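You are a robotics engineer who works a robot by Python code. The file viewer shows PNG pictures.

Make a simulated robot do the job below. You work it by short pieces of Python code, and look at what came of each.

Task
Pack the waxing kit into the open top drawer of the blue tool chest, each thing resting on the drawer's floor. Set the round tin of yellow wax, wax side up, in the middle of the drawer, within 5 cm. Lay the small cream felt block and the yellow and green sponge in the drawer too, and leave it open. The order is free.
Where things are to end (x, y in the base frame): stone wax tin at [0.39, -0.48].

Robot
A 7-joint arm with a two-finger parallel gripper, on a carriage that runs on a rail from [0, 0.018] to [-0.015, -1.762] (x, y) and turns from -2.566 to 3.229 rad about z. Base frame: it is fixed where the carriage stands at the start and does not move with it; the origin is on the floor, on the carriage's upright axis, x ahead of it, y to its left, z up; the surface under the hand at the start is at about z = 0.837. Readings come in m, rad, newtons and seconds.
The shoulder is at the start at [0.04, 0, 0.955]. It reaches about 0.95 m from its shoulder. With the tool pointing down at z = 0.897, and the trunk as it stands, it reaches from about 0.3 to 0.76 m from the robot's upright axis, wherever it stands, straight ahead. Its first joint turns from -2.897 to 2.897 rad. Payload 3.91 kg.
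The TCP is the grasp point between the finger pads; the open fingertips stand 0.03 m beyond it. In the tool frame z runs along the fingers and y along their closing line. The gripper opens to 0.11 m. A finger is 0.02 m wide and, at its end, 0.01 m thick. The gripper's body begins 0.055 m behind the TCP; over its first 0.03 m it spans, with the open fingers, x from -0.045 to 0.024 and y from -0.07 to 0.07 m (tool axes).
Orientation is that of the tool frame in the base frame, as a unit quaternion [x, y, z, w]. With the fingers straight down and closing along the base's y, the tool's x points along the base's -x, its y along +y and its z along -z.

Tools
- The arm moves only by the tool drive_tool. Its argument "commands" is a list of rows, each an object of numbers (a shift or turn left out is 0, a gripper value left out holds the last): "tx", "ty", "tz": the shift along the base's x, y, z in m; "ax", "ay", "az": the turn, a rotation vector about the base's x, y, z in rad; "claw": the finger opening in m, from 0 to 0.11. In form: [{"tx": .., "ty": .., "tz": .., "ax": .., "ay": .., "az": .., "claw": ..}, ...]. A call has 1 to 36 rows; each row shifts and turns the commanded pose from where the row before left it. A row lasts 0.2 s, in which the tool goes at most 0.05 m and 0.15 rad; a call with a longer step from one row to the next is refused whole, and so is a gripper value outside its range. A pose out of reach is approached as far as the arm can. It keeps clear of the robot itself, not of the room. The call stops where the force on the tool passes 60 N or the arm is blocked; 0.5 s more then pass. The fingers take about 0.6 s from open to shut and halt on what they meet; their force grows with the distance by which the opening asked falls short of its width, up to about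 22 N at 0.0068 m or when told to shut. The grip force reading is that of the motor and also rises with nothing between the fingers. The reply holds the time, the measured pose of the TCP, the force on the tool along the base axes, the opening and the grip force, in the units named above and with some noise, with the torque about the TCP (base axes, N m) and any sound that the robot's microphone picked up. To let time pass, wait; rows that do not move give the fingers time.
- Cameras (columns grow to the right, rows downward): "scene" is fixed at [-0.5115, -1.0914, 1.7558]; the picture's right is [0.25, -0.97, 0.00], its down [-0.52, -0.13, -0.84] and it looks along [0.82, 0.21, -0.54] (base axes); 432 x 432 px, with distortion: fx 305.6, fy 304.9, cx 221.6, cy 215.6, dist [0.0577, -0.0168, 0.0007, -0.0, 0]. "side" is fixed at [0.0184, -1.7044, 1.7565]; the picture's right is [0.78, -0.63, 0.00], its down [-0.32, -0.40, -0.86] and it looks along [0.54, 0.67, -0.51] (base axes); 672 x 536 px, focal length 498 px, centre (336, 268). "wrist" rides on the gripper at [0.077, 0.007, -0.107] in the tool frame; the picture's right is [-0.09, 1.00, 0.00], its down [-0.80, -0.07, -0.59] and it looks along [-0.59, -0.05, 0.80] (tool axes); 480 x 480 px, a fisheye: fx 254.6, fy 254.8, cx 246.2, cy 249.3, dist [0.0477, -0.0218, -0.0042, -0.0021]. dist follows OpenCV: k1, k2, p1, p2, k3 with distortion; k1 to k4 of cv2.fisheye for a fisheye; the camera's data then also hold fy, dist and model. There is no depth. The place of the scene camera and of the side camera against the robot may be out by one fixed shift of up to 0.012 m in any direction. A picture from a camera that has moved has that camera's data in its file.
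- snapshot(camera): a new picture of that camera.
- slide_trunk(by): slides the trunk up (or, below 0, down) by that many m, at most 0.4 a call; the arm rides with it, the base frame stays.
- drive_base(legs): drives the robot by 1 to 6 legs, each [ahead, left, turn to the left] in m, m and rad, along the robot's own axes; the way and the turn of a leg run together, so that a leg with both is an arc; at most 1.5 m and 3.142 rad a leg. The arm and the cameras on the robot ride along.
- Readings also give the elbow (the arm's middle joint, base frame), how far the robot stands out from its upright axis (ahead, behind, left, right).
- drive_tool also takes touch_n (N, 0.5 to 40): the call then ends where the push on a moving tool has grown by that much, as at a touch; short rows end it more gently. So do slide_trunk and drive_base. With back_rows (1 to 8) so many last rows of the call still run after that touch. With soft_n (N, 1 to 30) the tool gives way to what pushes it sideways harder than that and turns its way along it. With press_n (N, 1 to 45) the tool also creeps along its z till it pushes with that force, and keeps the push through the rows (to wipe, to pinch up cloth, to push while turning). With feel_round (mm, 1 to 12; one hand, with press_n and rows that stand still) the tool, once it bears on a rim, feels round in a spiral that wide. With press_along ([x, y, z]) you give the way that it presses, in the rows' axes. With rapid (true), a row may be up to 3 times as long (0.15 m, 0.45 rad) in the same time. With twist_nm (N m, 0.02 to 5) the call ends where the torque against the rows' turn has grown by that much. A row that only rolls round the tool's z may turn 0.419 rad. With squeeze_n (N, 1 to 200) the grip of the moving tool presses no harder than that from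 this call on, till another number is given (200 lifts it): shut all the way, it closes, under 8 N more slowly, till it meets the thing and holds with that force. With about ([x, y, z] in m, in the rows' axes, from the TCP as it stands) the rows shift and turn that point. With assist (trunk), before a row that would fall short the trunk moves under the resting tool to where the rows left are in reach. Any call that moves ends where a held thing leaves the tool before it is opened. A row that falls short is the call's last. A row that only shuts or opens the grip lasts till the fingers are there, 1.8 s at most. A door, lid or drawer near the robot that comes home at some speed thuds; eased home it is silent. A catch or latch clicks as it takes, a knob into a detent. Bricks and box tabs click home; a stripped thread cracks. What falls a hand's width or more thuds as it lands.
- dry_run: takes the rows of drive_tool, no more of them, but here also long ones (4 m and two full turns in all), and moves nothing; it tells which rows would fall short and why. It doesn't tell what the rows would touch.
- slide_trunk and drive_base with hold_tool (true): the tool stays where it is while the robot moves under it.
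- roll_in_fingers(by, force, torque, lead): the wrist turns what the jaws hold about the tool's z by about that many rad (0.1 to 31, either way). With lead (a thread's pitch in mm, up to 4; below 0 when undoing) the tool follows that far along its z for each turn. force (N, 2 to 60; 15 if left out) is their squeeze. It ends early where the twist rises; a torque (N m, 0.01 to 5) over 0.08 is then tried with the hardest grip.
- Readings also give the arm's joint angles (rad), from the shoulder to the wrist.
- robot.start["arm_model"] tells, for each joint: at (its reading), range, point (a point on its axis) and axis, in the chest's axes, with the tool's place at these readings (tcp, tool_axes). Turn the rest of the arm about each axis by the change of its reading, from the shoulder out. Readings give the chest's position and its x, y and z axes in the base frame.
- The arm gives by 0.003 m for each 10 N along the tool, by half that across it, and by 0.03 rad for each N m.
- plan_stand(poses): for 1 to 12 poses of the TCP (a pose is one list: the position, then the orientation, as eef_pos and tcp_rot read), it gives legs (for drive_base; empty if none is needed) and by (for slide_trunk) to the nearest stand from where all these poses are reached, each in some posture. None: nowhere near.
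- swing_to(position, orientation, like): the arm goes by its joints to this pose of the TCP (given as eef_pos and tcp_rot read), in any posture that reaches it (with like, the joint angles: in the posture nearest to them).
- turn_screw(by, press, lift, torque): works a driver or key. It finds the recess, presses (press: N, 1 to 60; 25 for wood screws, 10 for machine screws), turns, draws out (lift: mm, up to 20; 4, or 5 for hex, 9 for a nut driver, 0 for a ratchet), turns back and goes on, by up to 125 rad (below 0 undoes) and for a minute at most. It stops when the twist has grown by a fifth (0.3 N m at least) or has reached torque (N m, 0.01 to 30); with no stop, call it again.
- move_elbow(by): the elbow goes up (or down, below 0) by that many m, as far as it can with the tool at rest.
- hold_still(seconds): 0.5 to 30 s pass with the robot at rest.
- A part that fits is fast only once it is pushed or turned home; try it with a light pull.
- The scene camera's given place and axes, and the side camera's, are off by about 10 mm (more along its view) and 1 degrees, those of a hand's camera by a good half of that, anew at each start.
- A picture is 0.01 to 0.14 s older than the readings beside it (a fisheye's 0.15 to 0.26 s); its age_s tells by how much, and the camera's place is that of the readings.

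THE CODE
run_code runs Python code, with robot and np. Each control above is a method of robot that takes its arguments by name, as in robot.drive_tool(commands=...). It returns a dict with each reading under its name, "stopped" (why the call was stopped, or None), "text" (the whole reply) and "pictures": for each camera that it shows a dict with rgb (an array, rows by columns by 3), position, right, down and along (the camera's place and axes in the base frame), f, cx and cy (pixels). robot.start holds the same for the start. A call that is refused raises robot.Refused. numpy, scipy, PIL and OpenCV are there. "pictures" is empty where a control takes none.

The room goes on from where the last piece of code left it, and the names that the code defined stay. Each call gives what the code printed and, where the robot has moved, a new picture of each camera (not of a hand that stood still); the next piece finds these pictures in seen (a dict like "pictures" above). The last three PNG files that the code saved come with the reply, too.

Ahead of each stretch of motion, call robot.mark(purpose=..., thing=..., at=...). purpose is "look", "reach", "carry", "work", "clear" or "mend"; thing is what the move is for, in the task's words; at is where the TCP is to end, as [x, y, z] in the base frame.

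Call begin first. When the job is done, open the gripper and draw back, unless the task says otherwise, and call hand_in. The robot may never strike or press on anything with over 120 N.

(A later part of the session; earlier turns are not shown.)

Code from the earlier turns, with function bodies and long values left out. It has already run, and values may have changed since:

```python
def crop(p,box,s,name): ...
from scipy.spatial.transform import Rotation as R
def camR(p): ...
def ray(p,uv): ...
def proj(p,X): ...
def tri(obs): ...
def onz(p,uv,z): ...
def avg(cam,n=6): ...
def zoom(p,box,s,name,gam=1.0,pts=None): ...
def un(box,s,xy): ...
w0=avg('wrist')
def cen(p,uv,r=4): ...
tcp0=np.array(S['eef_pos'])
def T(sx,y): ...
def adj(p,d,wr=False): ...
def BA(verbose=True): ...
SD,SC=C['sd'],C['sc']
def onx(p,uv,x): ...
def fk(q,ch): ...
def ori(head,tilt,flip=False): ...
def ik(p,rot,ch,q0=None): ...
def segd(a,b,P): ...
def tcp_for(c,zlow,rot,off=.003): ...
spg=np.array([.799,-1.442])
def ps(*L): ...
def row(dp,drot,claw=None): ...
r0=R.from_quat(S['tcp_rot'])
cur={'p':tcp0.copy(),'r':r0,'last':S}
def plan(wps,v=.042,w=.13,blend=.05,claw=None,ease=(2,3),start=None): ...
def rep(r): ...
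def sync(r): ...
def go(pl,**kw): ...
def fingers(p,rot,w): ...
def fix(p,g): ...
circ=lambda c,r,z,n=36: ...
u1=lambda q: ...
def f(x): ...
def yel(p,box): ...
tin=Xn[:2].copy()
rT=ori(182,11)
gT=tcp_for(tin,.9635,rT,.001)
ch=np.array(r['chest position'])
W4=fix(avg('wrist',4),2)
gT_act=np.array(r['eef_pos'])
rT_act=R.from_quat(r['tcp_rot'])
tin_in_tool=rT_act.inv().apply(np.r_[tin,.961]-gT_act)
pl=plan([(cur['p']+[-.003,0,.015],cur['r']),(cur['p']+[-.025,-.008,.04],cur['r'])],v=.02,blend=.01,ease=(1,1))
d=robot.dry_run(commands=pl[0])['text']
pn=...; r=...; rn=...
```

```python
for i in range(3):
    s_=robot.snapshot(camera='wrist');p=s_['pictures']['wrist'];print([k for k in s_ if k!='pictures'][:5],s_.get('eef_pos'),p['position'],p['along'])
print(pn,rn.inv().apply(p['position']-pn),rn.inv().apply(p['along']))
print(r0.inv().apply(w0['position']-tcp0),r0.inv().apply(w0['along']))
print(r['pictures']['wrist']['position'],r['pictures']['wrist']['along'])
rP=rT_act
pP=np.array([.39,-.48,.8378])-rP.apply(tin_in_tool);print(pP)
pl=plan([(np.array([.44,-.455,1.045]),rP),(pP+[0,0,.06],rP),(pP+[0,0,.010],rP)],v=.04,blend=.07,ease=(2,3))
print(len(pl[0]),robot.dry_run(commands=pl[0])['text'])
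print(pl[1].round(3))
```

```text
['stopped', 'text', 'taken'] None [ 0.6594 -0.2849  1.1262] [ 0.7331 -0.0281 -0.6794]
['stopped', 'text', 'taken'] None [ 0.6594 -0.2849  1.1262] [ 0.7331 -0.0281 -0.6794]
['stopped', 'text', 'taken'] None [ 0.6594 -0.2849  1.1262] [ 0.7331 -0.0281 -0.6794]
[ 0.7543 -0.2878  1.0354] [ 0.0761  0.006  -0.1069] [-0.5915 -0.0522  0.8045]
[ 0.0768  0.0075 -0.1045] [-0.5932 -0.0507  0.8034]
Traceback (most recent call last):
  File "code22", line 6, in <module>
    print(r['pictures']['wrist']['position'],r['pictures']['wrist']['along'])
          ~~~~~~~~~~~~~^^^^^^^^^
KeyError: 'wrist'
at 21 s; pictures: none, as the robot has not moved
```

```python
rP=rT_act
pP=np.array([.39,-.48,.8378])-rP.apply(tin_in_tool);print(pP)
pl=plan([(np.array([.41,-.47,1.045]),rP),(pP+[0,0,.010],rP)],v=.04,blend=.08,ease=(2,3))
d=robot.dry_run(commands=pl[0])['text'];print(len(pl[0]),d)
print(pl[1].round(3))
if d.startswith('every'):
    robot.mark(purpose='carry',thing='round tin of yellow wax',at=pP.round(3).tolist())
    r=go(pl)
    if not r['stopped']:
        r=robot.drive_tool(commands=[{'tz':-.004}]*2+[{'tz':-.002}]*4,touch_n=2.5);rep(r);sync(r)
```

```text
[ 0.3877 -0.4807  0.8712]
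16 every row is in reach
[[ 0.754 -0.289  1.035]
 [ 0.743 -0.295  1.035]
 [ 0.72  -0.307  1.036]
 [ 0.685 -0.326  1.037]
 [ 0.65  -0.344  1.038]
 [ 0.616 -0.362  1.039]
 [ 0.581 -0.38   1.04 ]
 [ 0.546 -0.398  1.041]
 [ 0.512 -0.417  1.042]
 [ 0.477 -0.435  1.043]
 [ 0.443 -0.453  1.037]
 [ 0.416 -0.467  1.013]
 [ 0.401 -0.474  0.978]
 [ 0.396 -0.477  0.939]
 [ 0.392 -0.479  0.91 ]
 [ 0.389 -0.48   0.891]
 [ 0.388 -0.481  0.881]]
{'stopped': None, 'clock': 25.1, 'eef_pos': [0.3849, -0.4785, 0.8793], 'ft_force': [-0.1, 0.0, -1.0], 'wrist_torque': [0.01, 0.02, -0.01], 'width': 0.0897, 'finger_force': 5.6, 'joint angles': [0.579, 0.251, 0.145, 2.368, 0.141, 0.358, -0.599], 'elbow': [0.1498, -0.4004, 1.3705], 'robot x, y, heading': [-0.0065, -0.3317, 0.001], 'trunk travel left (down, up)': [-0.46, 0.13]}
["joints allow a turn about the tool's z of: [4.538, -3.665]"]
err [-0.0028  0.0022 -0.0019] [-0.     0.006  0.002]
{'stopped': "stopped in row 4: the force on the tool changed by as much as was asked; the commanded pose now lies on the row's line, as far along as the tool got", 'clock': 26.4, 'eef_pos': [0.3859, -0.4791, 0.8713], 'ft_force': [0.6, -0.7, 0.2], 'wrist_torque': [0.01, 0.02, 0.02], 'width': 0.0897, 'finger_force': 6.0, 'joint angles': [0.583, 0.274, 0.147, 2.372, 0.143, 0.332, -0.606], 'elbow': [0.1575, -0.4047, 1.365], 'robot x, y, heading': [-0.0065, -0.3317, 0.001], 'trunk travel left (down, up)': [-0.46, 0.13]}
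["joints allow a turn about the tool's z of: [4.538, -3.665]", "stopped in row 4: the force on the tool changed by as much as was asked; the commanded pose now lies on the row's line, as far along as the tool got"]
at 26 s; pictures: scene, wrist, side
```

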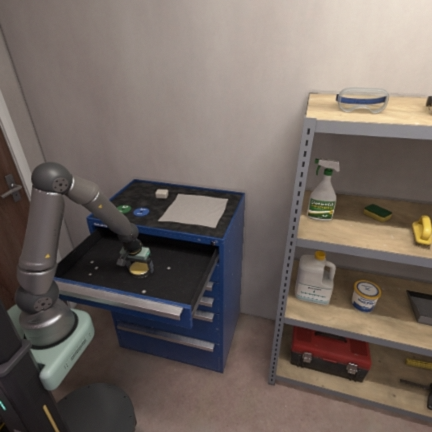

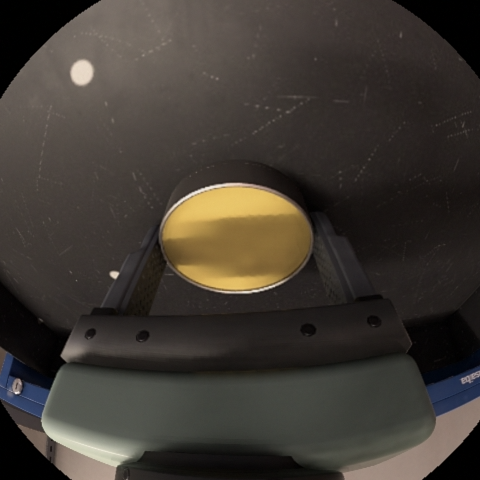

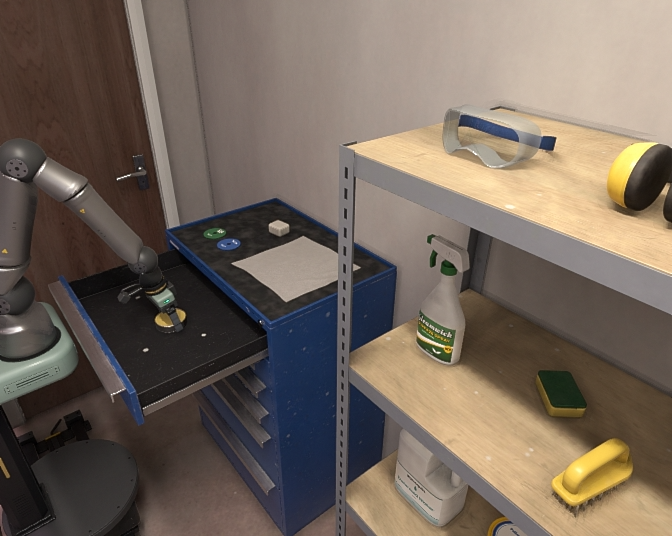

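```python
robot.mark(purpose='clear',thing='round tin of yellow wax',at=[.39,-.478,.93])
r=robot.drive_tool(commands=[{'claw':.11}]);rep(r)
blk=np.array([.8432,-.3913]);rB=ori(190.5,32);gB=tcp_for(blk,.965,rB,.007);zB=rB.as_matrix()[:,2];preB=gB-zB*.045+[0,0,.02]
pl=plan([(cur['p']+[0,0,.06],cur['r']),(np.array([.42,-.47,1.07]),cur['r']),(preB,rB)],v=.046,blend=.09,ease=(1,3),claw=lambda i,N:.11 if i<6 else .092)
d=robot.dry_run(commands=pl[0]+[row(gB-preB,R.identity())])['text'];print(len(pl[0]),d,gB)
print(pl[1].round(3))
if d.startswith('every') and r['width']>.105:
    robot.mark(purpose='reach',thing='small cream felt block',at=gB.round(3).tolist())
    r=go(pl)
    W6=fix(avg('wrist',4),2)
    def boxpts(c,hd,a,b,zs):
        u=np.array([np.cos(np.radians(hd)),np.sin(np.radians(hd))]);v=np.array([-u[1],u[0]])
        return np.array([np.r_[c+i*a/2*u+j*b/2*v,z] for z in zs for i in(-1,1) for j in(-1,1)])
    zoom(W6,(130,120,350,290),6,'a.png',.7,proj(W6,boxpts(blk,10.5,.047,.062,(.961,.9935))))
```

```text
{'stopped': None, 'clock': 27.1, 'eef_pos': [0.3859, -0.4791, 0.8713], 'ft_force': [-0.4, -0.2, 0.0], 'wrist_torque': [0.02, -0.02, 0.02], 'width': 0.1099, 'finger_force': 0.1, 'joint angles': [0.583, 0.274, 0.147, 2.372, 0.143, 0.332, -0.606], 'elbow': [0.1543, -0.4063, 1.3705], 'robot x, y, heading': [-0.0065, -0.3317, 0.001], 'trunk travel left (down, up)': [-0.46, 0.13]}
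['mean force: [0.1, -0.11, 0.53]', "joints allow a turn about the tool's z of: [4.538, -3.665]"]
15 every row is in reach [ 0.8345 -0.3929  0.9957]
[[ 0.386 -0.479  0.871]
 [ 0.386 -0.479  0.894]
 [ 0.39  -0.478  0.938]
 [ 0.398 -0.476  0.981]
 [ 0.411 -0.473  1.023]
 [ 0.442 -0.466  1.054]
 [ 0.484 -0.458  1.066]
 [ 0.527 -0.45   1.066]
 [ 0.571 -0.442  1.064]
 [ 0.615 -0.434  1.062]
 [ 0.658 -0.426  1.06 ]
 [ 0.702 -0.418  1.058]
 [ 0.746 -0.409  1.057]
 [ 0.778 -0.403  1.055]
 [ 0.8   -0.399  1.054]
 [ 0.811 -0.397  1.054]]
{'stopped': None, 'clock': 30.6, 'eef_pos': [0.808, -0.3968, 1.0556], 'ft_force': [-0.3, -0.2, 0.1], 'wrist_torque': [-0.01, -0.01, 0.03], 'width': 0.0921, 'finger_force': 0.1, 'joint angles': [0.22, 0.845, 0.211, 0.873, -0.002, 0.897, -0.302], 'elbow': [0.3387, -0.3921, 1.2387], 'robot x, y, heading': [-0.0065, -0.3317, 0.001], 'trunk travel left (down, up)': [-0.46, 0.13]}
["joints allow a turn about the tool's z of: [3.665, -2.967]"]
err [-0.003   0.0005  0.0017] [-0.002 -0.001 -0.001]
at 31 s; pictures: scene, wrist, side, a.png
```

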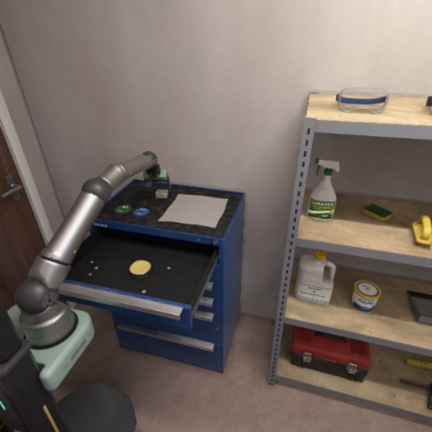

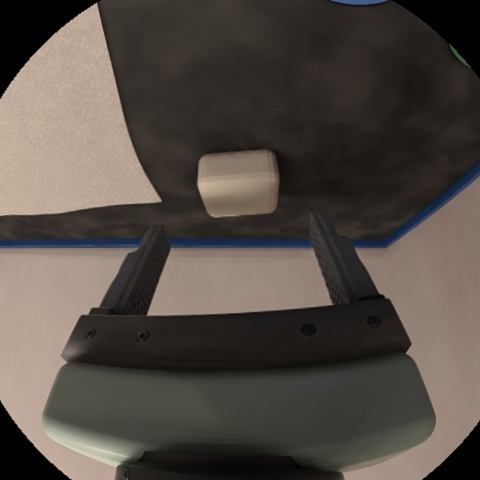

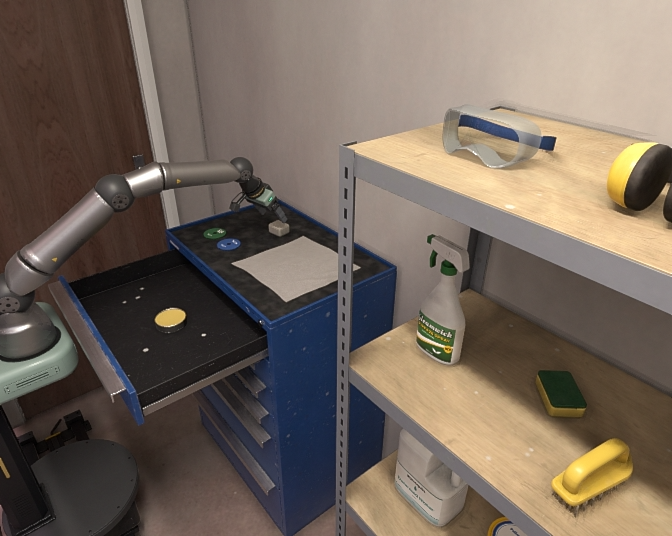

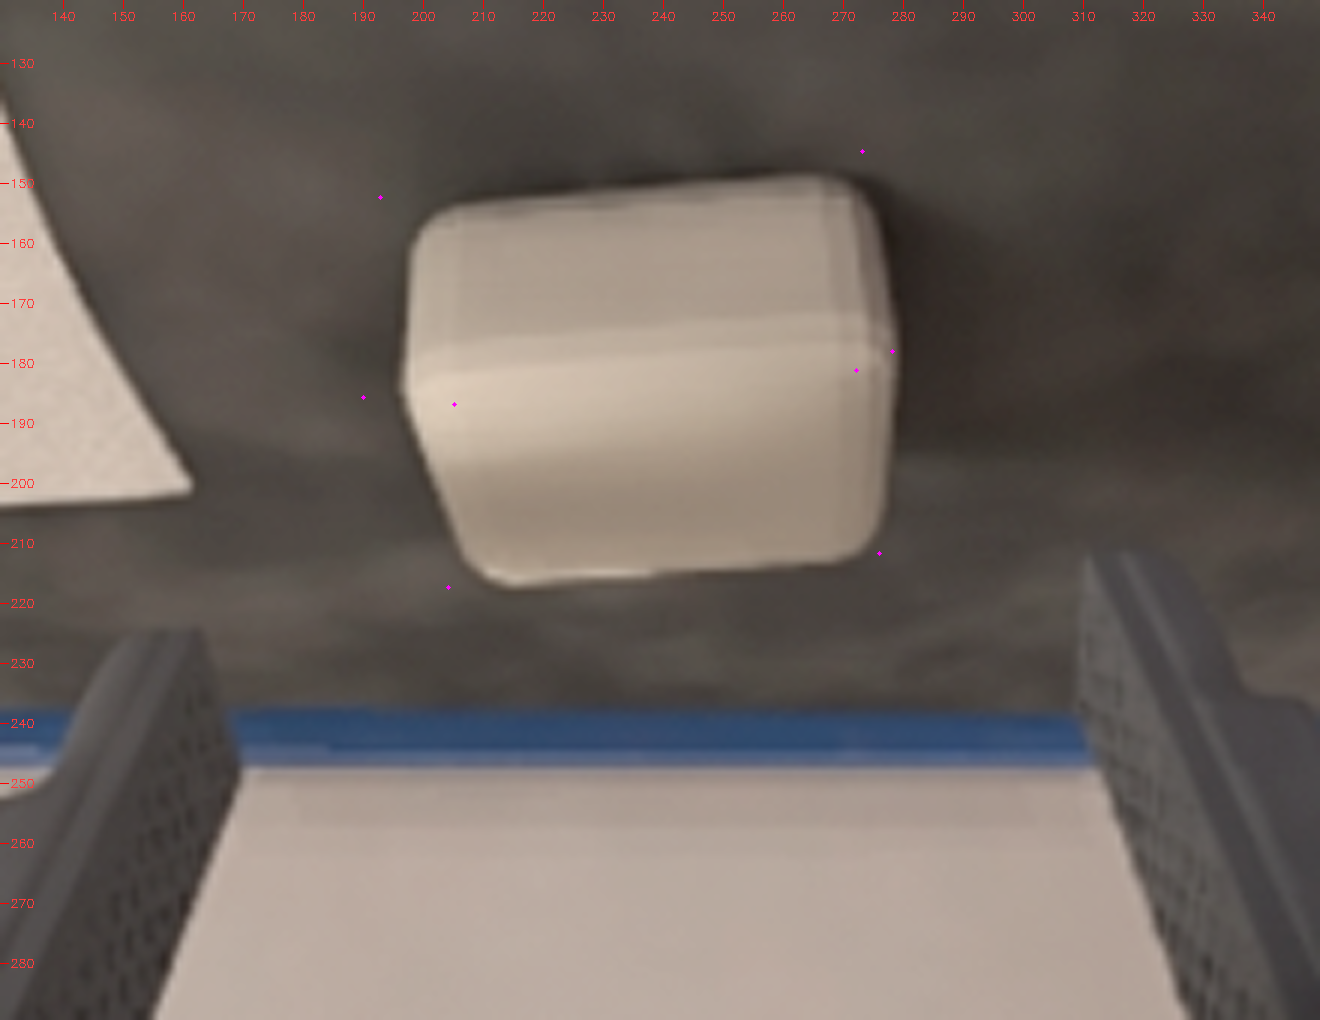

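```python
blk=blk+[0,.002];gB=tcp_for(blk,.9655,rB,.007)
robot.mark(purpose='reach',thing='small cream felt block',at=gB.round(3).tolist())
r=go(plan([(gB,rB)],v=.025,ease=(1,2)))
if not r['stopped']:
    r=robot.drive_tool(commands=[{'claw':0.0}],squeeze_n=7);rep(r)
gB_act=np.array(r['eef_pos']);rB_act=R.from_quat(r['tcp_rot']);blk_in_tool=rB_act.inv().apply(np.r_[blk,.961]-gB_act)
ch=np.array(r['chest position'])
for hd,xy in ((228,(.44,-.29)),(215,(.45,-.29)),(240,(.43,-.29))):
    rP=R.from_euler('z',hd-190.5,degrees=True)*rB;pP=np.r_[xy,.8378]-rP.apply(blk_in_tool)
    pl=plan([(cur['p']+[-.025,0,.05],rB),(np.array([pP[0]+.005,pP[1],1.05]),rP),(pP+[0,0,.01],rP)],v=.044,blend=.06,ease=(2,3))
    print(hd,len(pl[0]),robot.dry_run(commands=pl[0]+[{'tz':-.012}])['text'])
    q=np.array(r['joint angles'])
    for i,(p,rr) in enumerate(zip(pl[1],pl[2])):
        q,e=ik(p,rr,ch,q)
        if i>8 and i%2==0 or i==len(pl[0]):print('  ',p.round(3),q.round(2),round(e,4))
```

```text
{'stopped': None, 'clock': 32.0, 'eef_pos': [0.8351, -0.3911, 0.9967], 'ft_force': [-0.3, -0.3, -0.8], 'wrist_torque': [0.0, -0.01, -0.01], 'width': 0.0921, 'finger_force': 0.1, 'joint angles': [0.192, 0.97, 0.201, 0.796, -0.01, 0.845, -0.3], 'elbow': [0.3699, -0.3896, 1.199], 'robot x, y, heading': [-0.0065, -0.3317, 0.001], 'trunk travel left (down, up)': [-0.46, 0.13]}
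["joints allow a turn about the tool's z of: [3.665, -2.967]"]
err [ 0.0006 -0.0002  0.0005] [-0.001 -0.003  0.002]
{'stopped': None, 'clock': 35.5, 'eef_pos': [0.8351, -0.3911, 0.997], 'ft_force': [0.0, 0.4, 0.1], 'wrist_torque': [-0.01, 0.04, 0.02], 'width': 0.0506, 'finger_force': 4.6, 'joint angles': [0.192, 0.969, 0.201, 0.796, -0.01, 0.845, -0.3], 'elbow': [0.3699, -0.3896, 1.199], 'robot x, y, heading': [-0.0065, -0.3317, 0.001], 'trunk travel left (down, up)': [-0.46, 0.13]}
['mean force: [-0.1, 0.21, 0.02]', "joints allow a turn about the tool's z of: [3.665, -2.967]"]
228 16 every row is in reach
   [ 0.486 -0.308  1.049] [ 0.13  0.04  0.    2.13  0.68  0.72 -1.35] 0.0
   [ 0.438 -0.296  0.99 ] [ 0.13  0.04  0.    2.33  0.85  0.62 -1.64] 0.0
   [ 0.436 -0.296  0.916] [ 0.13  0.2   0.    2.41  1.19  0.49 -2.04] 0.0
   [ 0.435 -0.296  0.884] [ 0.13  0.29  0.    2.43  1.39  0.46 -2.26] 0.0
215 16 every row is in reach
   [ 0.492 -0.307  1.048] [ 0.08  0.02  0.    2.15  0.61  0.59 -1.09] 0.0
   [ 0.447 -0.295  0.989] [ 0.07  0.02  0.    2.36  0.85  0.46 -1.4 ] 0.0
   [ 0.444 -0.295  0.915] [ 0.07  0.19  0.    2.43  1.37  0.35 -1.97] 0.0
   [ 0.444 -0.295  0.884] [ 0.08  0.27  0.    2.45  1.67  0.34 -2.28] 0.0
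240 16 every row is in reach
   [ 0.48  -0.309  1.049] [ 0.17  0.07  0.    2.09  0.69  0.83 -1.54] 0.0
   [ 0.43  -0.297  0.992] [ 0.17  0.06  0.    2.29  0.81  0.75 -1.81] 0.0
   [ 0.427 -0.297  0.916] [ 0.17  0.22  0.    2.37  1.05  0.61 -2.12] 0.0
   [ 0.426 -0.297  0.884] [ 0.17  0.31  0.    2.39  1.19  0.57 -2.29] 0.0
at 35 s; pictures: scene, wrist, side
```

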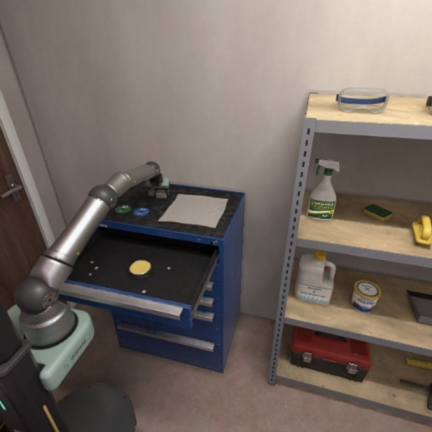

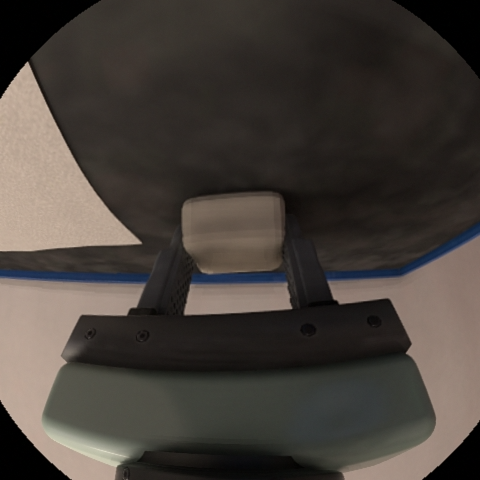

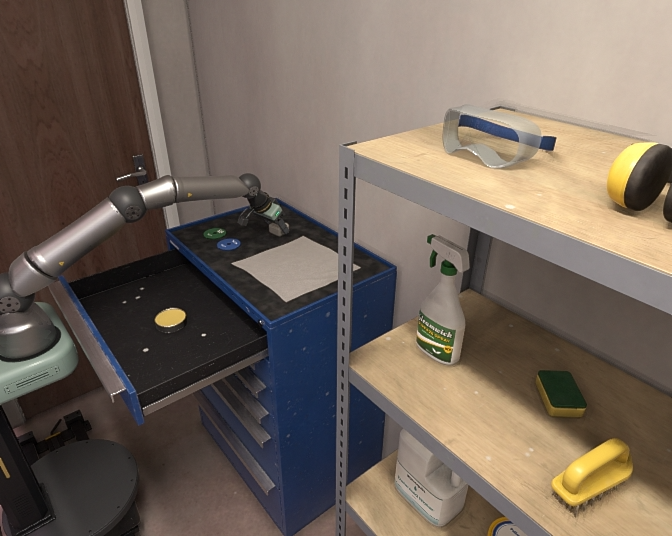

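```python
HAND=np.array([[x,y,z] for x in(-.045,.028) for y in(-.075,.075) for z in(-.055,-.085,-.11)]+[[x,y,.03] for x in(-.01,.01) for y in(-.055,.055)]+[[.077+a,.007+b,-.107+c] for a in(-.015,.04) for b in(-.02,.02) for c in(.012,-.04)])
def chest_clear(pl,extra=None):
    m=9
    for p,rr in zip(pl[1],pl[2]):
        H=p+rr.apply(HAND if extra is None else np.vstack([HAND,extra]))
        dd=np.hypot(np.clip(.535-H[:,0],0,None),np.clip(H[:,2]-.969,0,None));dd=dd[(H[:,0]<.6)&(H[:,1]>-.83)]
        if len(dd):m=min(m,dd.min())
    return m
rP=R.from_euler('z',236-190.5,degrees=True)*rB;pP=np.r_[.425,-.29,.8378]-rP.apply(blk_in_tool)
pl=plan([(cur['p']+[-.025,0,.05],rB),(np.array([pP[0]+.005,pP[1],1.055]),rP),(pP+[0,0,.01],rP)],v=.044,blend=.06,ease=(2,3))
ex=rB_act.inv().apply(boxpts(blk,10.5,.047,.062,(.961,.9935))-gB_act)
d=robot.dry_run(commands=pl[0]+[{'tz':-.012}])['text'];cc=chest_clear(pl,ex);print(d,cc,pP)
if d.startswith('every') and cc>.02:
    robot.mark(purpose='carry',thing='small cream felt block',at=pP.round(3).tolist())
    r=go(pl)
    if not r['stopped']:
        r=robot.drive_tool(commands=[{'tz':-.004},{'tz':-.003},{'tz':-.002},{'tz':-.002},{'tz':-.001}],touch_n=2);rep(r);sync(r)
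```

```text
every row is in reach 0.04618583977462587 [ 0.4208 -0.2971  0.8738]
{'stopped': None, 'clock': 39.3, 'eef_pos': [0.4212, -0.2981, 0.8848], 'ft_force': [0.0, -0.5, -1.3], 'wrist_torque': [-0.04, 0.02, 0.01], 'width': 0.0429, 'finger_force': 5.1, 'joint angles': [0.915, 0.4, 0.824, 2.424, 0.846, 0.286, -1.941], 'elbow': [0.1632, -0.4538, 1.3552], 'robot x, y, heading': [-0.0065, -0.3317, 0.001], 'trunk travel left (down, up)': [-0.46, 0.13]}
["joints allow a turn about the tool's z of: [5.236, -2.967]"]
err [ 0.0004 -0.001   0.001 ] [-0.001  0.    -0.001]
{'stopped': "stopped in row 5: the force on the tool changed by as much as was asked; the commanded pose now lies on the row's line, as far along as the tool got", 'clock': 41.3, 'eef_pos': [0.4199, -0.2971, 0.8725], 'ft_force': [0.3, 0.0, 1.3], 'wrist_torque': [0.0, 0.0, 0.03], 'width': 0.0433, 'finger_force': 6.1, 'joint angles': [0.923, 0.442, 0.836, 2.433, 0.853, 0.243, -1.967], 'elbow': [0.1693, -0.4625, 1.348], 'robot x, y, heading': [-0.0065, -0.3317, 0.001], 'trunk travel left (down, up)': [-0.46, 0.13]}
["joints allow a turn about the tool's z of: [5.236, -3.142]", "stopped in row 5: the force on the tool changed by as much as was asked; the commanded pose now lies on the row's line, as far along as the tool got"]
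at 41 s; pictures: scene, wrist, side
```

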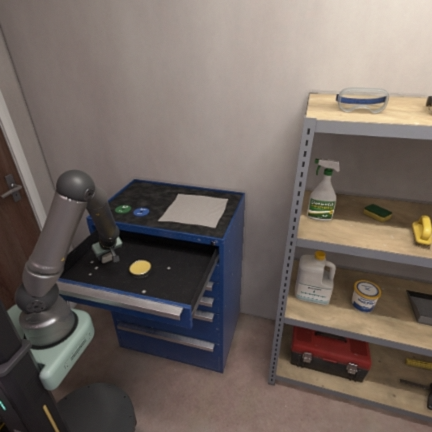

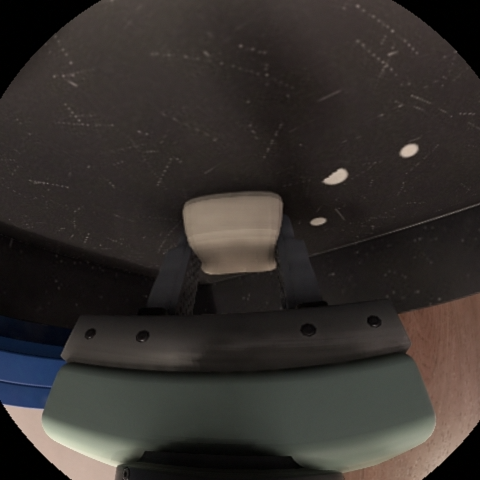

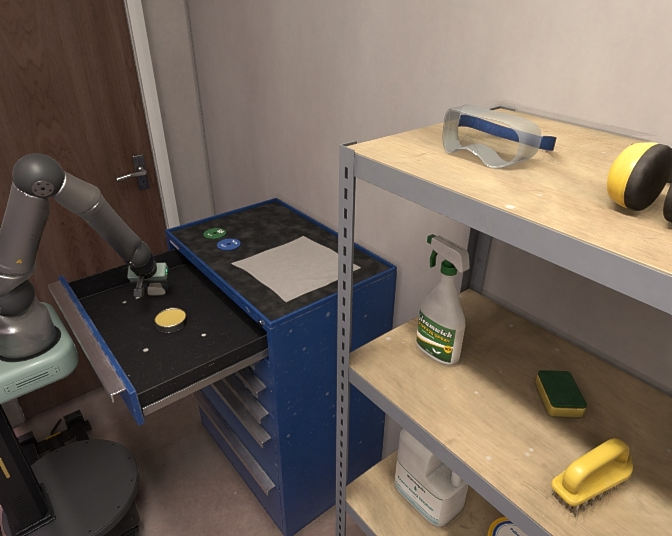

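```python
rS=ori(138.3,33);pTr=np.array([.40,-.41,1.13])
pl=plan([(cur['p']+[-.005,-.008,.065],cur['r']),(pTr,rS)],v=.044,w=.145,blend=.03,ease=(1,1),claw=lambda i,N:.085 if i<4 else .11)
d=robot.dry_run(commands=pl[0])['text'];print(len(pl[0]),d,chest_clear(pl))
q=np.array(r['joint angles'])
for p,rr in list(zip(pl[1],pl[2]))[::2]:
    H=p+rr.apply(HAND);q,e=ik(p,rr,ch,q);print(p.round(3),q.round(2),round(e,4),H.min(0).round(3),H.max(0).round(3))
chS=np.array([-.0145,-1.33,ch[2]])
gS=tcp_for(spg,1.038,rS,.006);print(gS,ik(gS,rS,chS))
rP=ori(205,33);print(ik(tcp_for(np.array([.42,-.65]),.842,rP,.006),rP,chS))
```

```text
15 every row is in reach 0.047963658789431984
[ 0.42  -0.297  0.872] [ 0.16  0.32  0.    2.43  1.33  0.52 -2.38] 0.0 [ 0.298 -0.451  0.842] [ 0.487 -0.246  0.99 ]
[ 0.415 -0.307  0.934] [ 0.2   0.15 -0.    2.41  1.02  0.61 -2.04] 0.0 [ 0.294 -0.461  0.903] [ 0.482 -0.256  1.051]
[ 0.413 -0.321  0.967] [ 0.2   0.01 -0.    2.45  0.98  0.53 -1.74] 0.0 [ 0.261 -0.447  0.937] [ 0.468 -0.259  1.085]
[ 0.41  -0.338  0.998] [ 0.18 -0.11  0.    2.46  0.81  0.44 -1.31] 0.0 [ 0.238 -0.441  0.967] [ 0.456 -0.266  1.116]
[ 0.408 -0.355  1.029] [ 0.15 -0.21  0.    2.45  0.44  0.39 -0.68] 0.0 [ 0.228 -0.442  0.998] [ 0.441 -0.279  1.147]
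[ 0.405 -0.372  1.06 ] [ 0.1  -0.27  0.    2.4  -0.02  0.44  0.03] 0.0 [ 0.227 -0.447  1.029] [ 0.436 -0.288  1.178]
[ 0.403 -0.389  1.091] [ 0.05 -0.3   0.    2.33 -0.33  0.59  0.56] 0.0 [ 0.233 -0.461  1.061] [ 0.446 -0.288  1.208]
[ 0.401 -0.406  1.122] [ 0.01 -0.29  0.    2.24 -0.49  0.78  0.92] 0.0 [ 0.252 -0.47   1.092] [ 0.454 -0.275  1.239]
[ 0.7913 -1.4351  1.0686] (array([ 0.0451,  0.9023, -0.    ,  0.7216, -0.399 ,  1.0855,  0.7928]), np.float64(2.277131026326061e-13))
(array([-1.1465,  1.0588,  0.    ,  0.9683, -0.5565,  0.7373,  1.0564]), np.float64(2.712845806349861e-13))
at 41 s; pictures: scene, wrist, side
```

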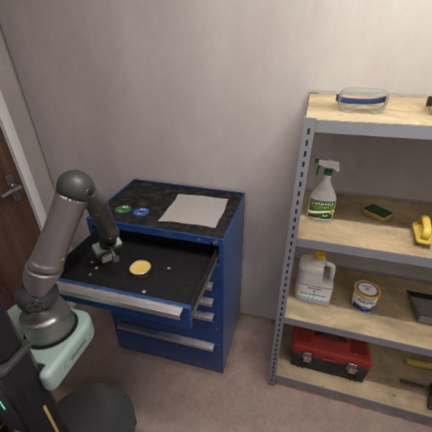

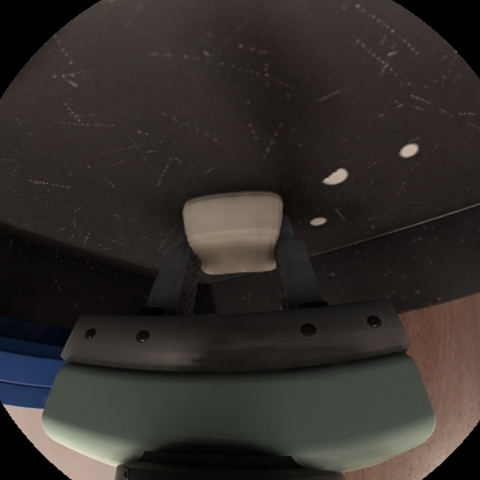

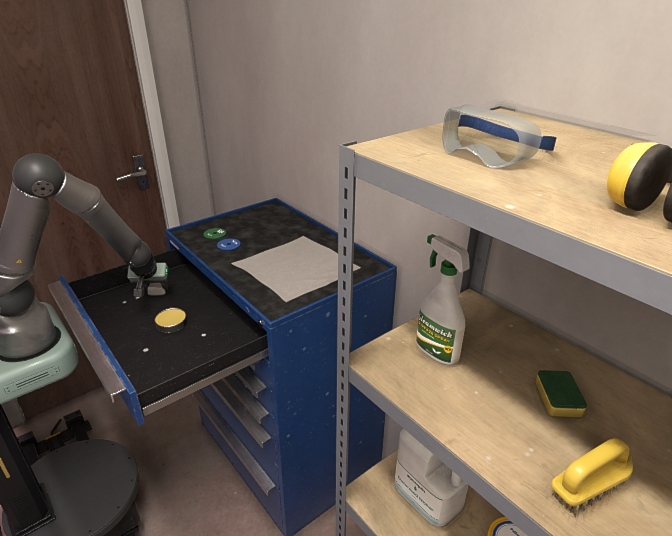

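```python
pTr=np.array([.42,-.41,1.135])
pl=plan([(cur['p']+[0,-.012,.09],cur['r']),(pTr,rS)],v=.044,w=.145,blend=.045,ease=(1,1),claw=lambda i,N:.085 if i<4 else .11)
d=robot.dry_run(commands=pl[0])['text'];print(len(pl[0]),d,chest_clear(pl))
if d.startswith('every'):
    robot.mark(purpose='clear',thing='small cream felt block',at=pTr.tolist())
    r=robot.drive_tool(commands=[{'claw':.085}]);rep(r)
    if r['width']>.08: r=go(pl);print(r['stands out'])
```

```text
15 every row is in reach 0.047963658789431984
{'stopped': None, 'clock': 42.2, 'eef_pos': [0.4212, -0.2983, 0.8741], 'ft_force': [-0.1, 0.0, 0.1], 'wrist_torque': [0.02, -0.03, 0.0], 'width': 0.0855, 'finger_force': 0.0, 'joint angles': [0.92, 0.442, 0.834, 2.429, 0.852, 0.243, -1.965], 'elbow': [0.176, -0.463, 1.3502], 'robot x, y, heading': [-0.0065, -0.3317, 0.001], 'trunk travel left (down, up)': [-0.46, 0.13]}
['mean force: [0.22, 0.11, 0.25]', "joints allow a turn about the tool's z of: [5.236, -3.142]"]
{'stopped': None, 'clock': 47.0, 'eef_pos': [0.4195, -0.4102, 1.1367], 'ft_force': [-0.1, 0.0, -0.4], 'wrist_torque': [-0.01, -0.02, -0.01], 'width': 0.1097, 'finger_force': 0.0, 'joint angles': [0.728, -0.298, 0.572, 2.15, -0.215, 0.768, 0.719], 'elbow': [-0.0084, -0.2646, 1.3868], 'robot x, y, heading': [-0.0065, -0.3317, 0.001], 'trunk travel left (down, up)': [-0.46, 0.13]}
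["joints allow a turn about the tool's z of: [0.175, -4.014]"]
err [-0.0005 -0.0002  0.0017] [ 0.003 -0.    -0.003]
[0.483, 0.209, 0.563, 1.64]
at 47 s; pictures: scene, wrist, side
```

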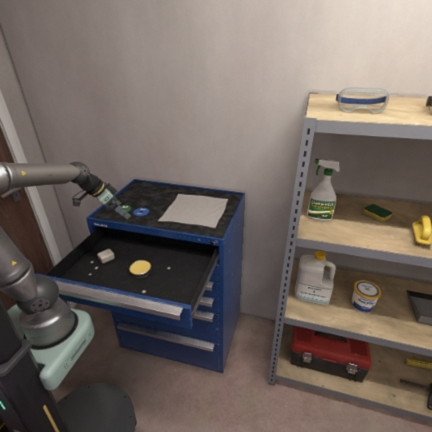

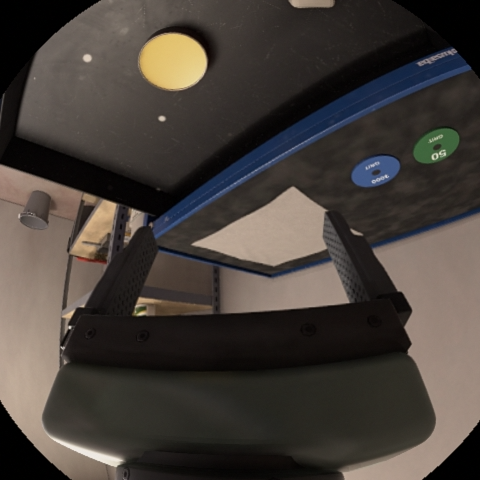

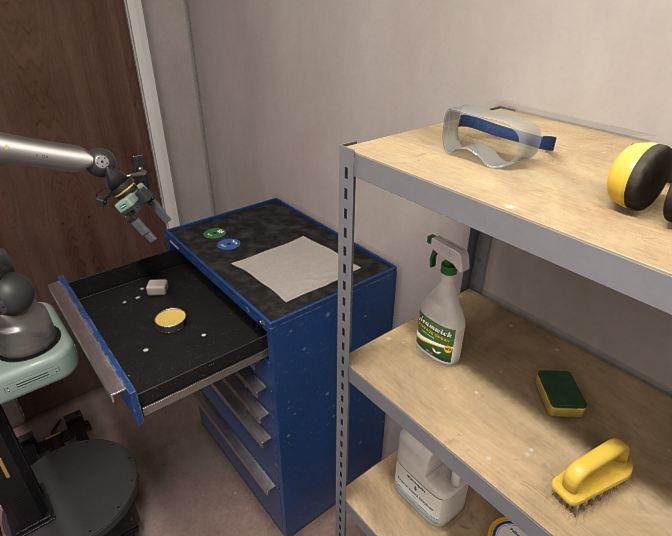

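```python
robot.mark(purpose='reach',thing='yellow and green sponge',at=gS.round(3).tolist())
r=robot.drive_base(legs=[[-0.008,-1.0,0]]);rep(r);sync(r)
W7=fix(avg('wrist',4),2);SD7=fix(avg('side',4),1);SC7=fix(avg('scene',4),0)
zoom(W7,(60,0,480,330),3,'a.png',.7,proj(W7,boxpts(spg,48.3,.095,.065,(1.033,1.063))))
```

```text
{'stopped': None, 'clock': 52.3, 'eef_pos': [0.4101, -1.417, 1.1361], 'ft_force': [-0.3, 0.1, 0.2], 'wrist_torque': [0.02, -0.02, 0.01], 'width': 0.1097, 'finger_force': 0.0, 'joint angles': [0.726, -0.298, 0.571, 2.15, -0.215, 0.766, 0.716], 'elbow': [-0.0199, -1.2671, 1.3887], 'robot x, y, heading': [-0.0096, -1.3411, 0.003], 'trunk travel left (down, up)': [-0.46, 0.13]}
at 52 s; pictures: scene, wrist, side, a.png
```

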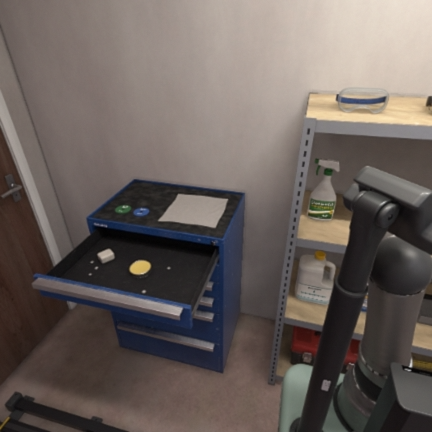

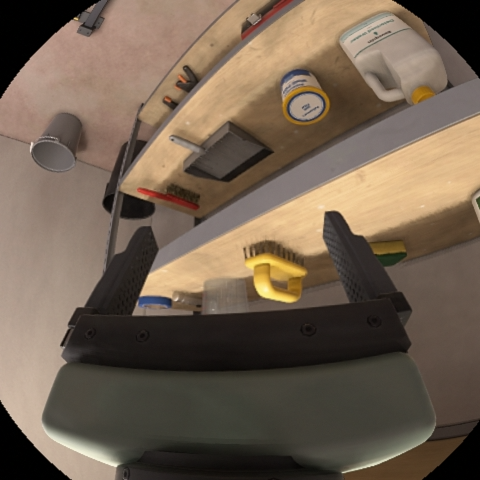

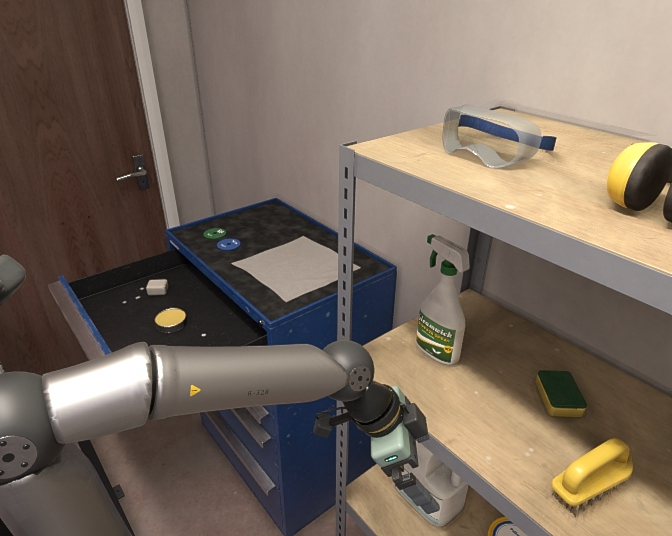

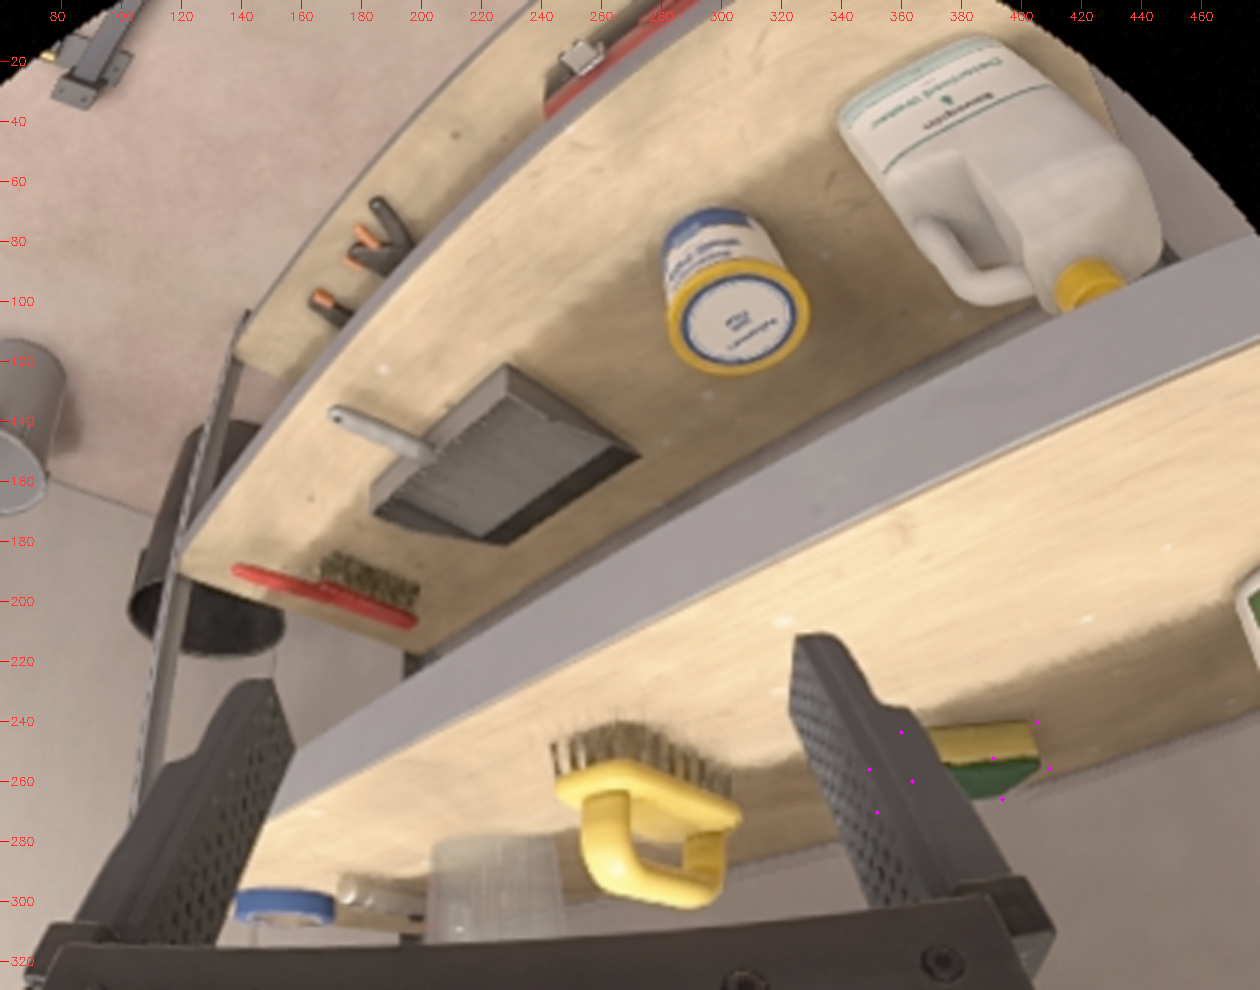

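```python
zS=rS.as_matrix()[:,2];preS=gS-zS*.04+[0,0,.02]
pl=plan([(preS,rS)],v=.044,ease=(1,3))
d=robot.dry_run(commands=pl[0]+[row(gS-preS,R.identity())])['text'];print(len(pl[0]),d,preS)
ch=np.array(r['chest position']);q=np.array(r['joint angles'])
for p,rr in list(zip(pl[1],pl[2]))[::2]:
    q,e=ik(p,rr,ch,q);P=fk(q,ch)[2];H=p+rr.apply(HAND)
    print(p.round(3),q.round(2),'beam',round(segd(P[3],P[5],np.array([[.535,y,1.457] for y in np.arange(-1.6,-1.1,.01)])),3),H.min(0).round(3),H.max(0).round(3))
if d.startswith('every'):
    robot.mark(purpose='reach',thing='yellow and green sponge',at=gS.round(3).tolist())
    r=go(pl)
    W8=fix(avg('wrist',5),2);SD8=fix(avg('side',4),1);pn=np.array(r['eef_pos']);rn=R.from_quat(r['tcp_rot'])
    zoom(W8,(120,100,370,290),5,'a.png',.6,proj(W8,np.vstack([boxpts(spg,48.3,.095,.065,(1.033,1.063)),fingers(pn,rn,.11)[::2]])))
    zoom(SD8,(440,260,640,440),5,'b.png',.7,proj(SD8,fingers(pn,rn,.11)[::2]))
```

```text
11 every row is in reach [ 0.775  -1.4206  1.1222]
[ 0.41  -1.417  1.136] [ 0.02 -0.24  0.    2.15 -0.5   0.84  0.98] beam 0.256 [ 0.268 -1.478  1.105] [ 0.466 -1.279  1.253]
[ 0.471 -1.418  1.134] [ 0.01 -0.08 -0.    2.01 -0.51  0.82  0.99] beam 0.212 [ 0.329 -1.479  1.103] [ 0.526 -1.279  1.251]
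[ 0.552 -1.418  1.131] [ 0.01  0.13  0.    1.78 -0.5   0.84  0.98] beam 0.168 [ 0.41 -1.48  1.1 ] [ 0.608 -1.28   1.248]
[ 0.633 -1.419  1.128] [ 0.01  0.34  0.    1.5  -0.47  0.9   0.94] beam 0.153 [ 0.491 -1.48   1.097] [ 0.689 -1.281  1.244]
[ 0.714 -1.42   1.124] [ 0.01  0.58 -0.    1.14 -0.43  1.01  0.87] beam 0.156 [ 0.572 -1.481  1.094] [ 0.77  -1.281  1.241]
[ 0.765 -1.421  1.123] [ 0.01  0.77 -0.    0.81 -0.41  1.14  0.81] beam 0.175 [ 0.623 -1.482  1.092] [ 0.821 -1.282  1.239]
{'stopped': None, 'clock': 54.9, 'eef_pos': [0.7751, -1.4207, 1.1209], 'ft_force': [0.3, 0.9, 0.4], 'wrist_torque': [0.01, 0.0, -0.01], 'width': 0.1097, 'finger_force': 0.0, 'joint angles': [0.236, 0.876, 0.63, 0.723, -0.927, 1.285, 0.949], 'elbow': [0.3354, -1.3896, 1.2351], 'robot x, y, heading': [-0.0096, -1.3414, 0.003], 'trunk travel left (down, up)': [-0.46, 0.13]}
["joints allow a turn about the tool's z of: [2.094, -4.014]"]
err [ 0.0001 -0.0001 -0.0013] [ 0.001 -0.002  0.001]
at 55 s; pictures: scene, wrist, side, a.png, b.png
```

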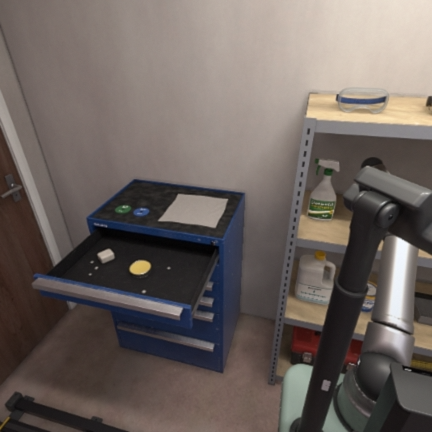

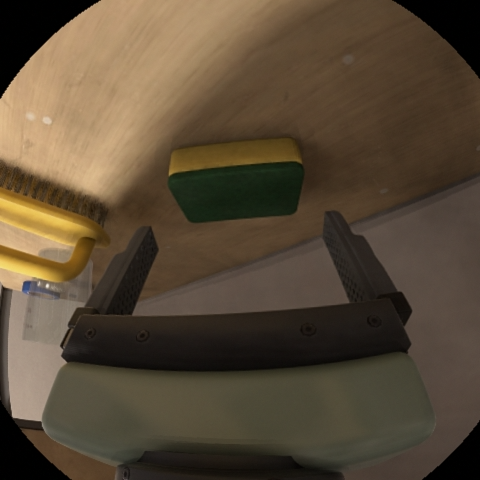

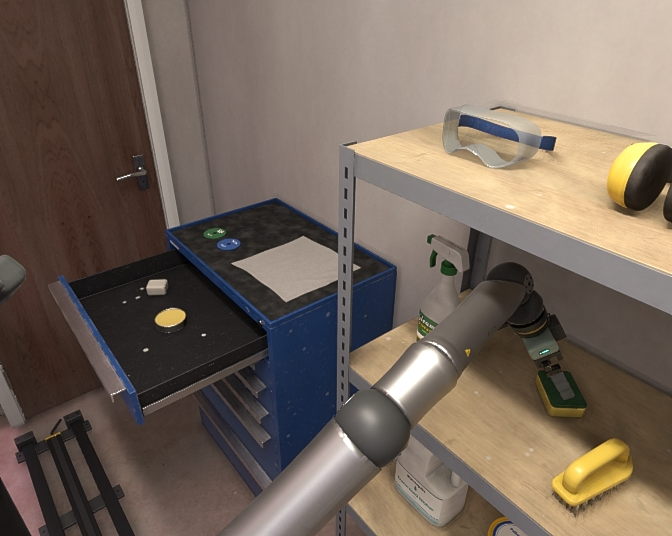

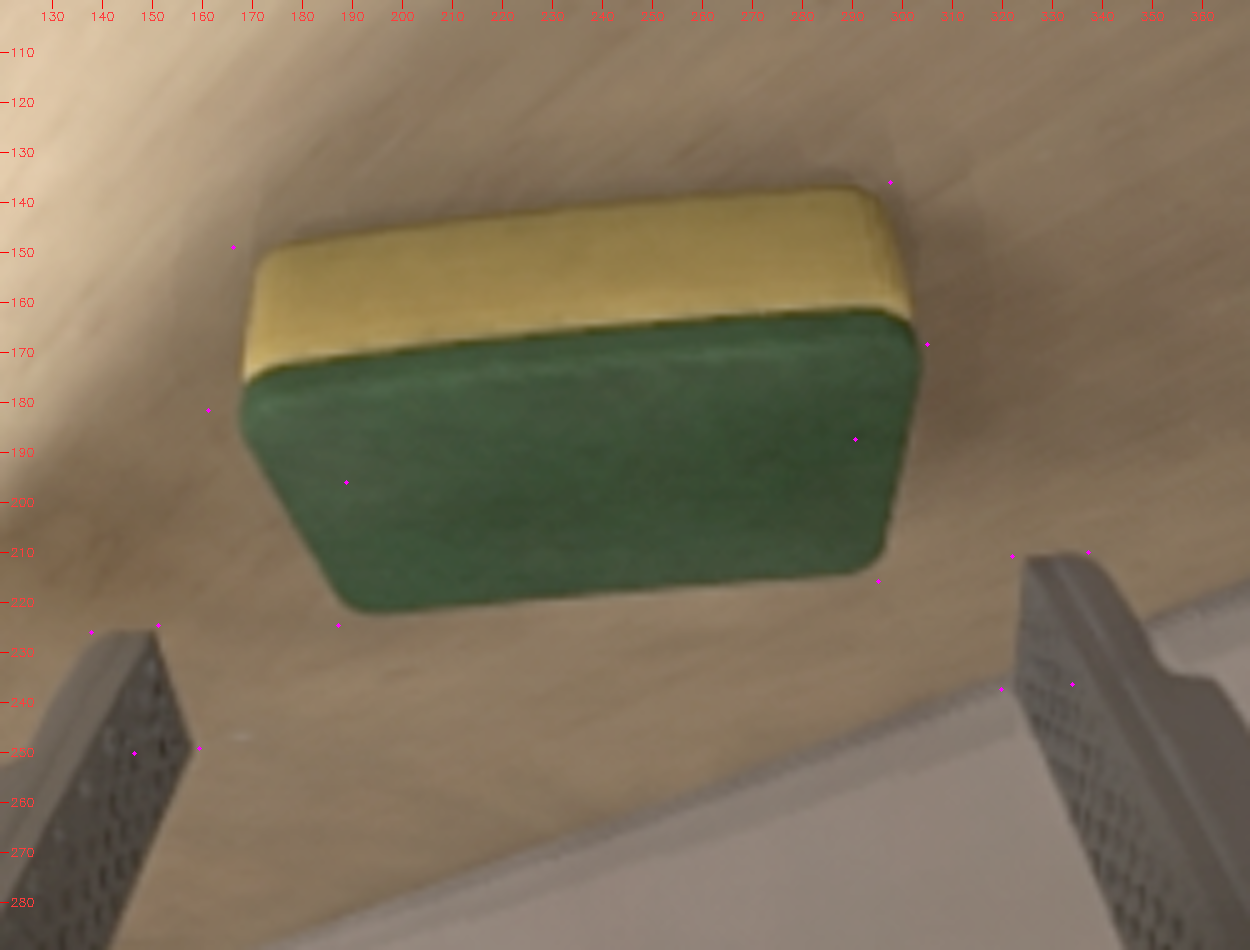

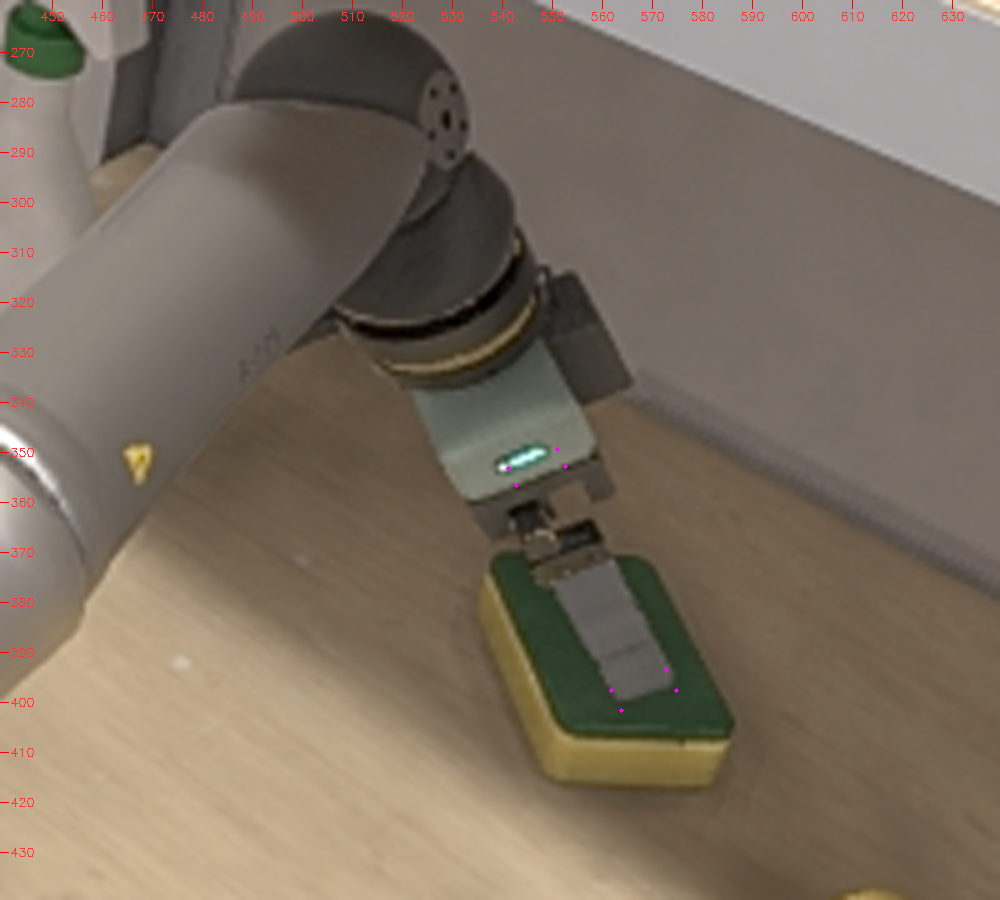

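```python
def cen2(p,uv,r=3):
    g=p['rgb'][...,2].astype(float);u,v=int(round(uv[0])),int(round(uv[1]))
    a=g[v-r:v+r+1,u-r:u+r+1];a=np.clip(a-(np.median(a)*.6+a.max()*.4),0,None);yy,xx=np.mgrid[v-r:v+r+1,u-r:u+r+1]
    return ((a*xx).sum()/a.sum(),(a*yy).sum()/a.sum())
for a,b in (((622,1094),(31,117)),((634,1079),(47,120)),((573,707),(348,59)),((711,778),(383,190))):
    print(tri([(SD,cen2(SD,un((320,90),3,a))),(W8,cen2(W8,b,7))]))
u8=lambda q:un((120,100),5,q)
uu=np.array([np.cos(np.radians(48.3)),np.sin(np.radians(48.3))]);vv=np.array([-uu[1],uu[0]])
for z in (1.060,1.062,1.064):
    E={k:[onz(W8,u8(q),z)[:2]-spg for q in L] for k,L in dict(left=[(262,470),(322,575)],right=[(914,400),(891,520)],far=[(420,611),(800,577)],near=[(330,394),(820,344)]).items()}
    print(z,{k:[(round(e@uu,4),round(e@vv,4)) for e in L] for k,L in E.items()})
```

```text
(array([ 0.6385, -1.4775,  1.0307]), [array([ 0.2, -0. ]), array([-0.2, -0.4])])
(array([ 0.6525, -1.4761,  1.0307]), [array([ 0.1, -0. ]), array([-0.1, -0.3])])
(array([ 0.6954, -1.3401,  1.1912]), [array([-14.6,   4.7]), array([-141.2,  518.3])])
(array([ 0.9349, -1.3625,  1.0305]), [array([-0. ,  0.2]), array([0.4, 0.4])])
1.06 {'left': [(np.float64(-0.0466), np.float64(0.0131)), (np.float64(-0.0469), np.float64(-0.0195))], 'right': [(np.float64(0.0482), np.float64(0.0162)), (np.float64(0.0484), np.float64(-0.0168))], 'far': [(np.float64(-0.0335), np.float64(-0.0357)), (np.float64(0.0342), np.float64(-0.0344))], 'near': [(np.float64(-0.0316), np.float64(0.0289)), (np.float64(0.034), np.float64(0.0299))]}
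1.062 {'left': [(np.float64(-0.0455), np.float64(0.0159)), (np.float64(-0.0458), np.float64(-0.0161))], 'right': [(np.float64(0.0475), np.float64(0.0189)), (np.float64(0.0477), np.float64(-0.0134))], 'far': [(np.float64(-0.0326), np.float64(-0.0319)), (np.float64(0.0338), np.float64(-0.0306))], 'near': [(np.float64(-0.0308), np.float64(0.0314)), (np.float64(0.0336), np.float64(0.0324))]}
1.064 {'left': [(np.float64(-0.0443), np.float64(0.0187)), (np.float64(-0.0446), np.float64(-0.0126))], 'right': [(np.float64(0.0468), np.float64(0.0217)), (np.float64(0.0471), np.float64(-0.01))], 'far': [(np.float64(-0.0317), np.float64(-0.0282)), (np.float64(0.0334), np.float64(-0.0269))], 'near': [(np.float64(-0.0299), np.float64(0.0339)), (np.float64(0.0332), np.float64(0.0349))]}
at 55 s; pictures: none, as the robot has not moved
```

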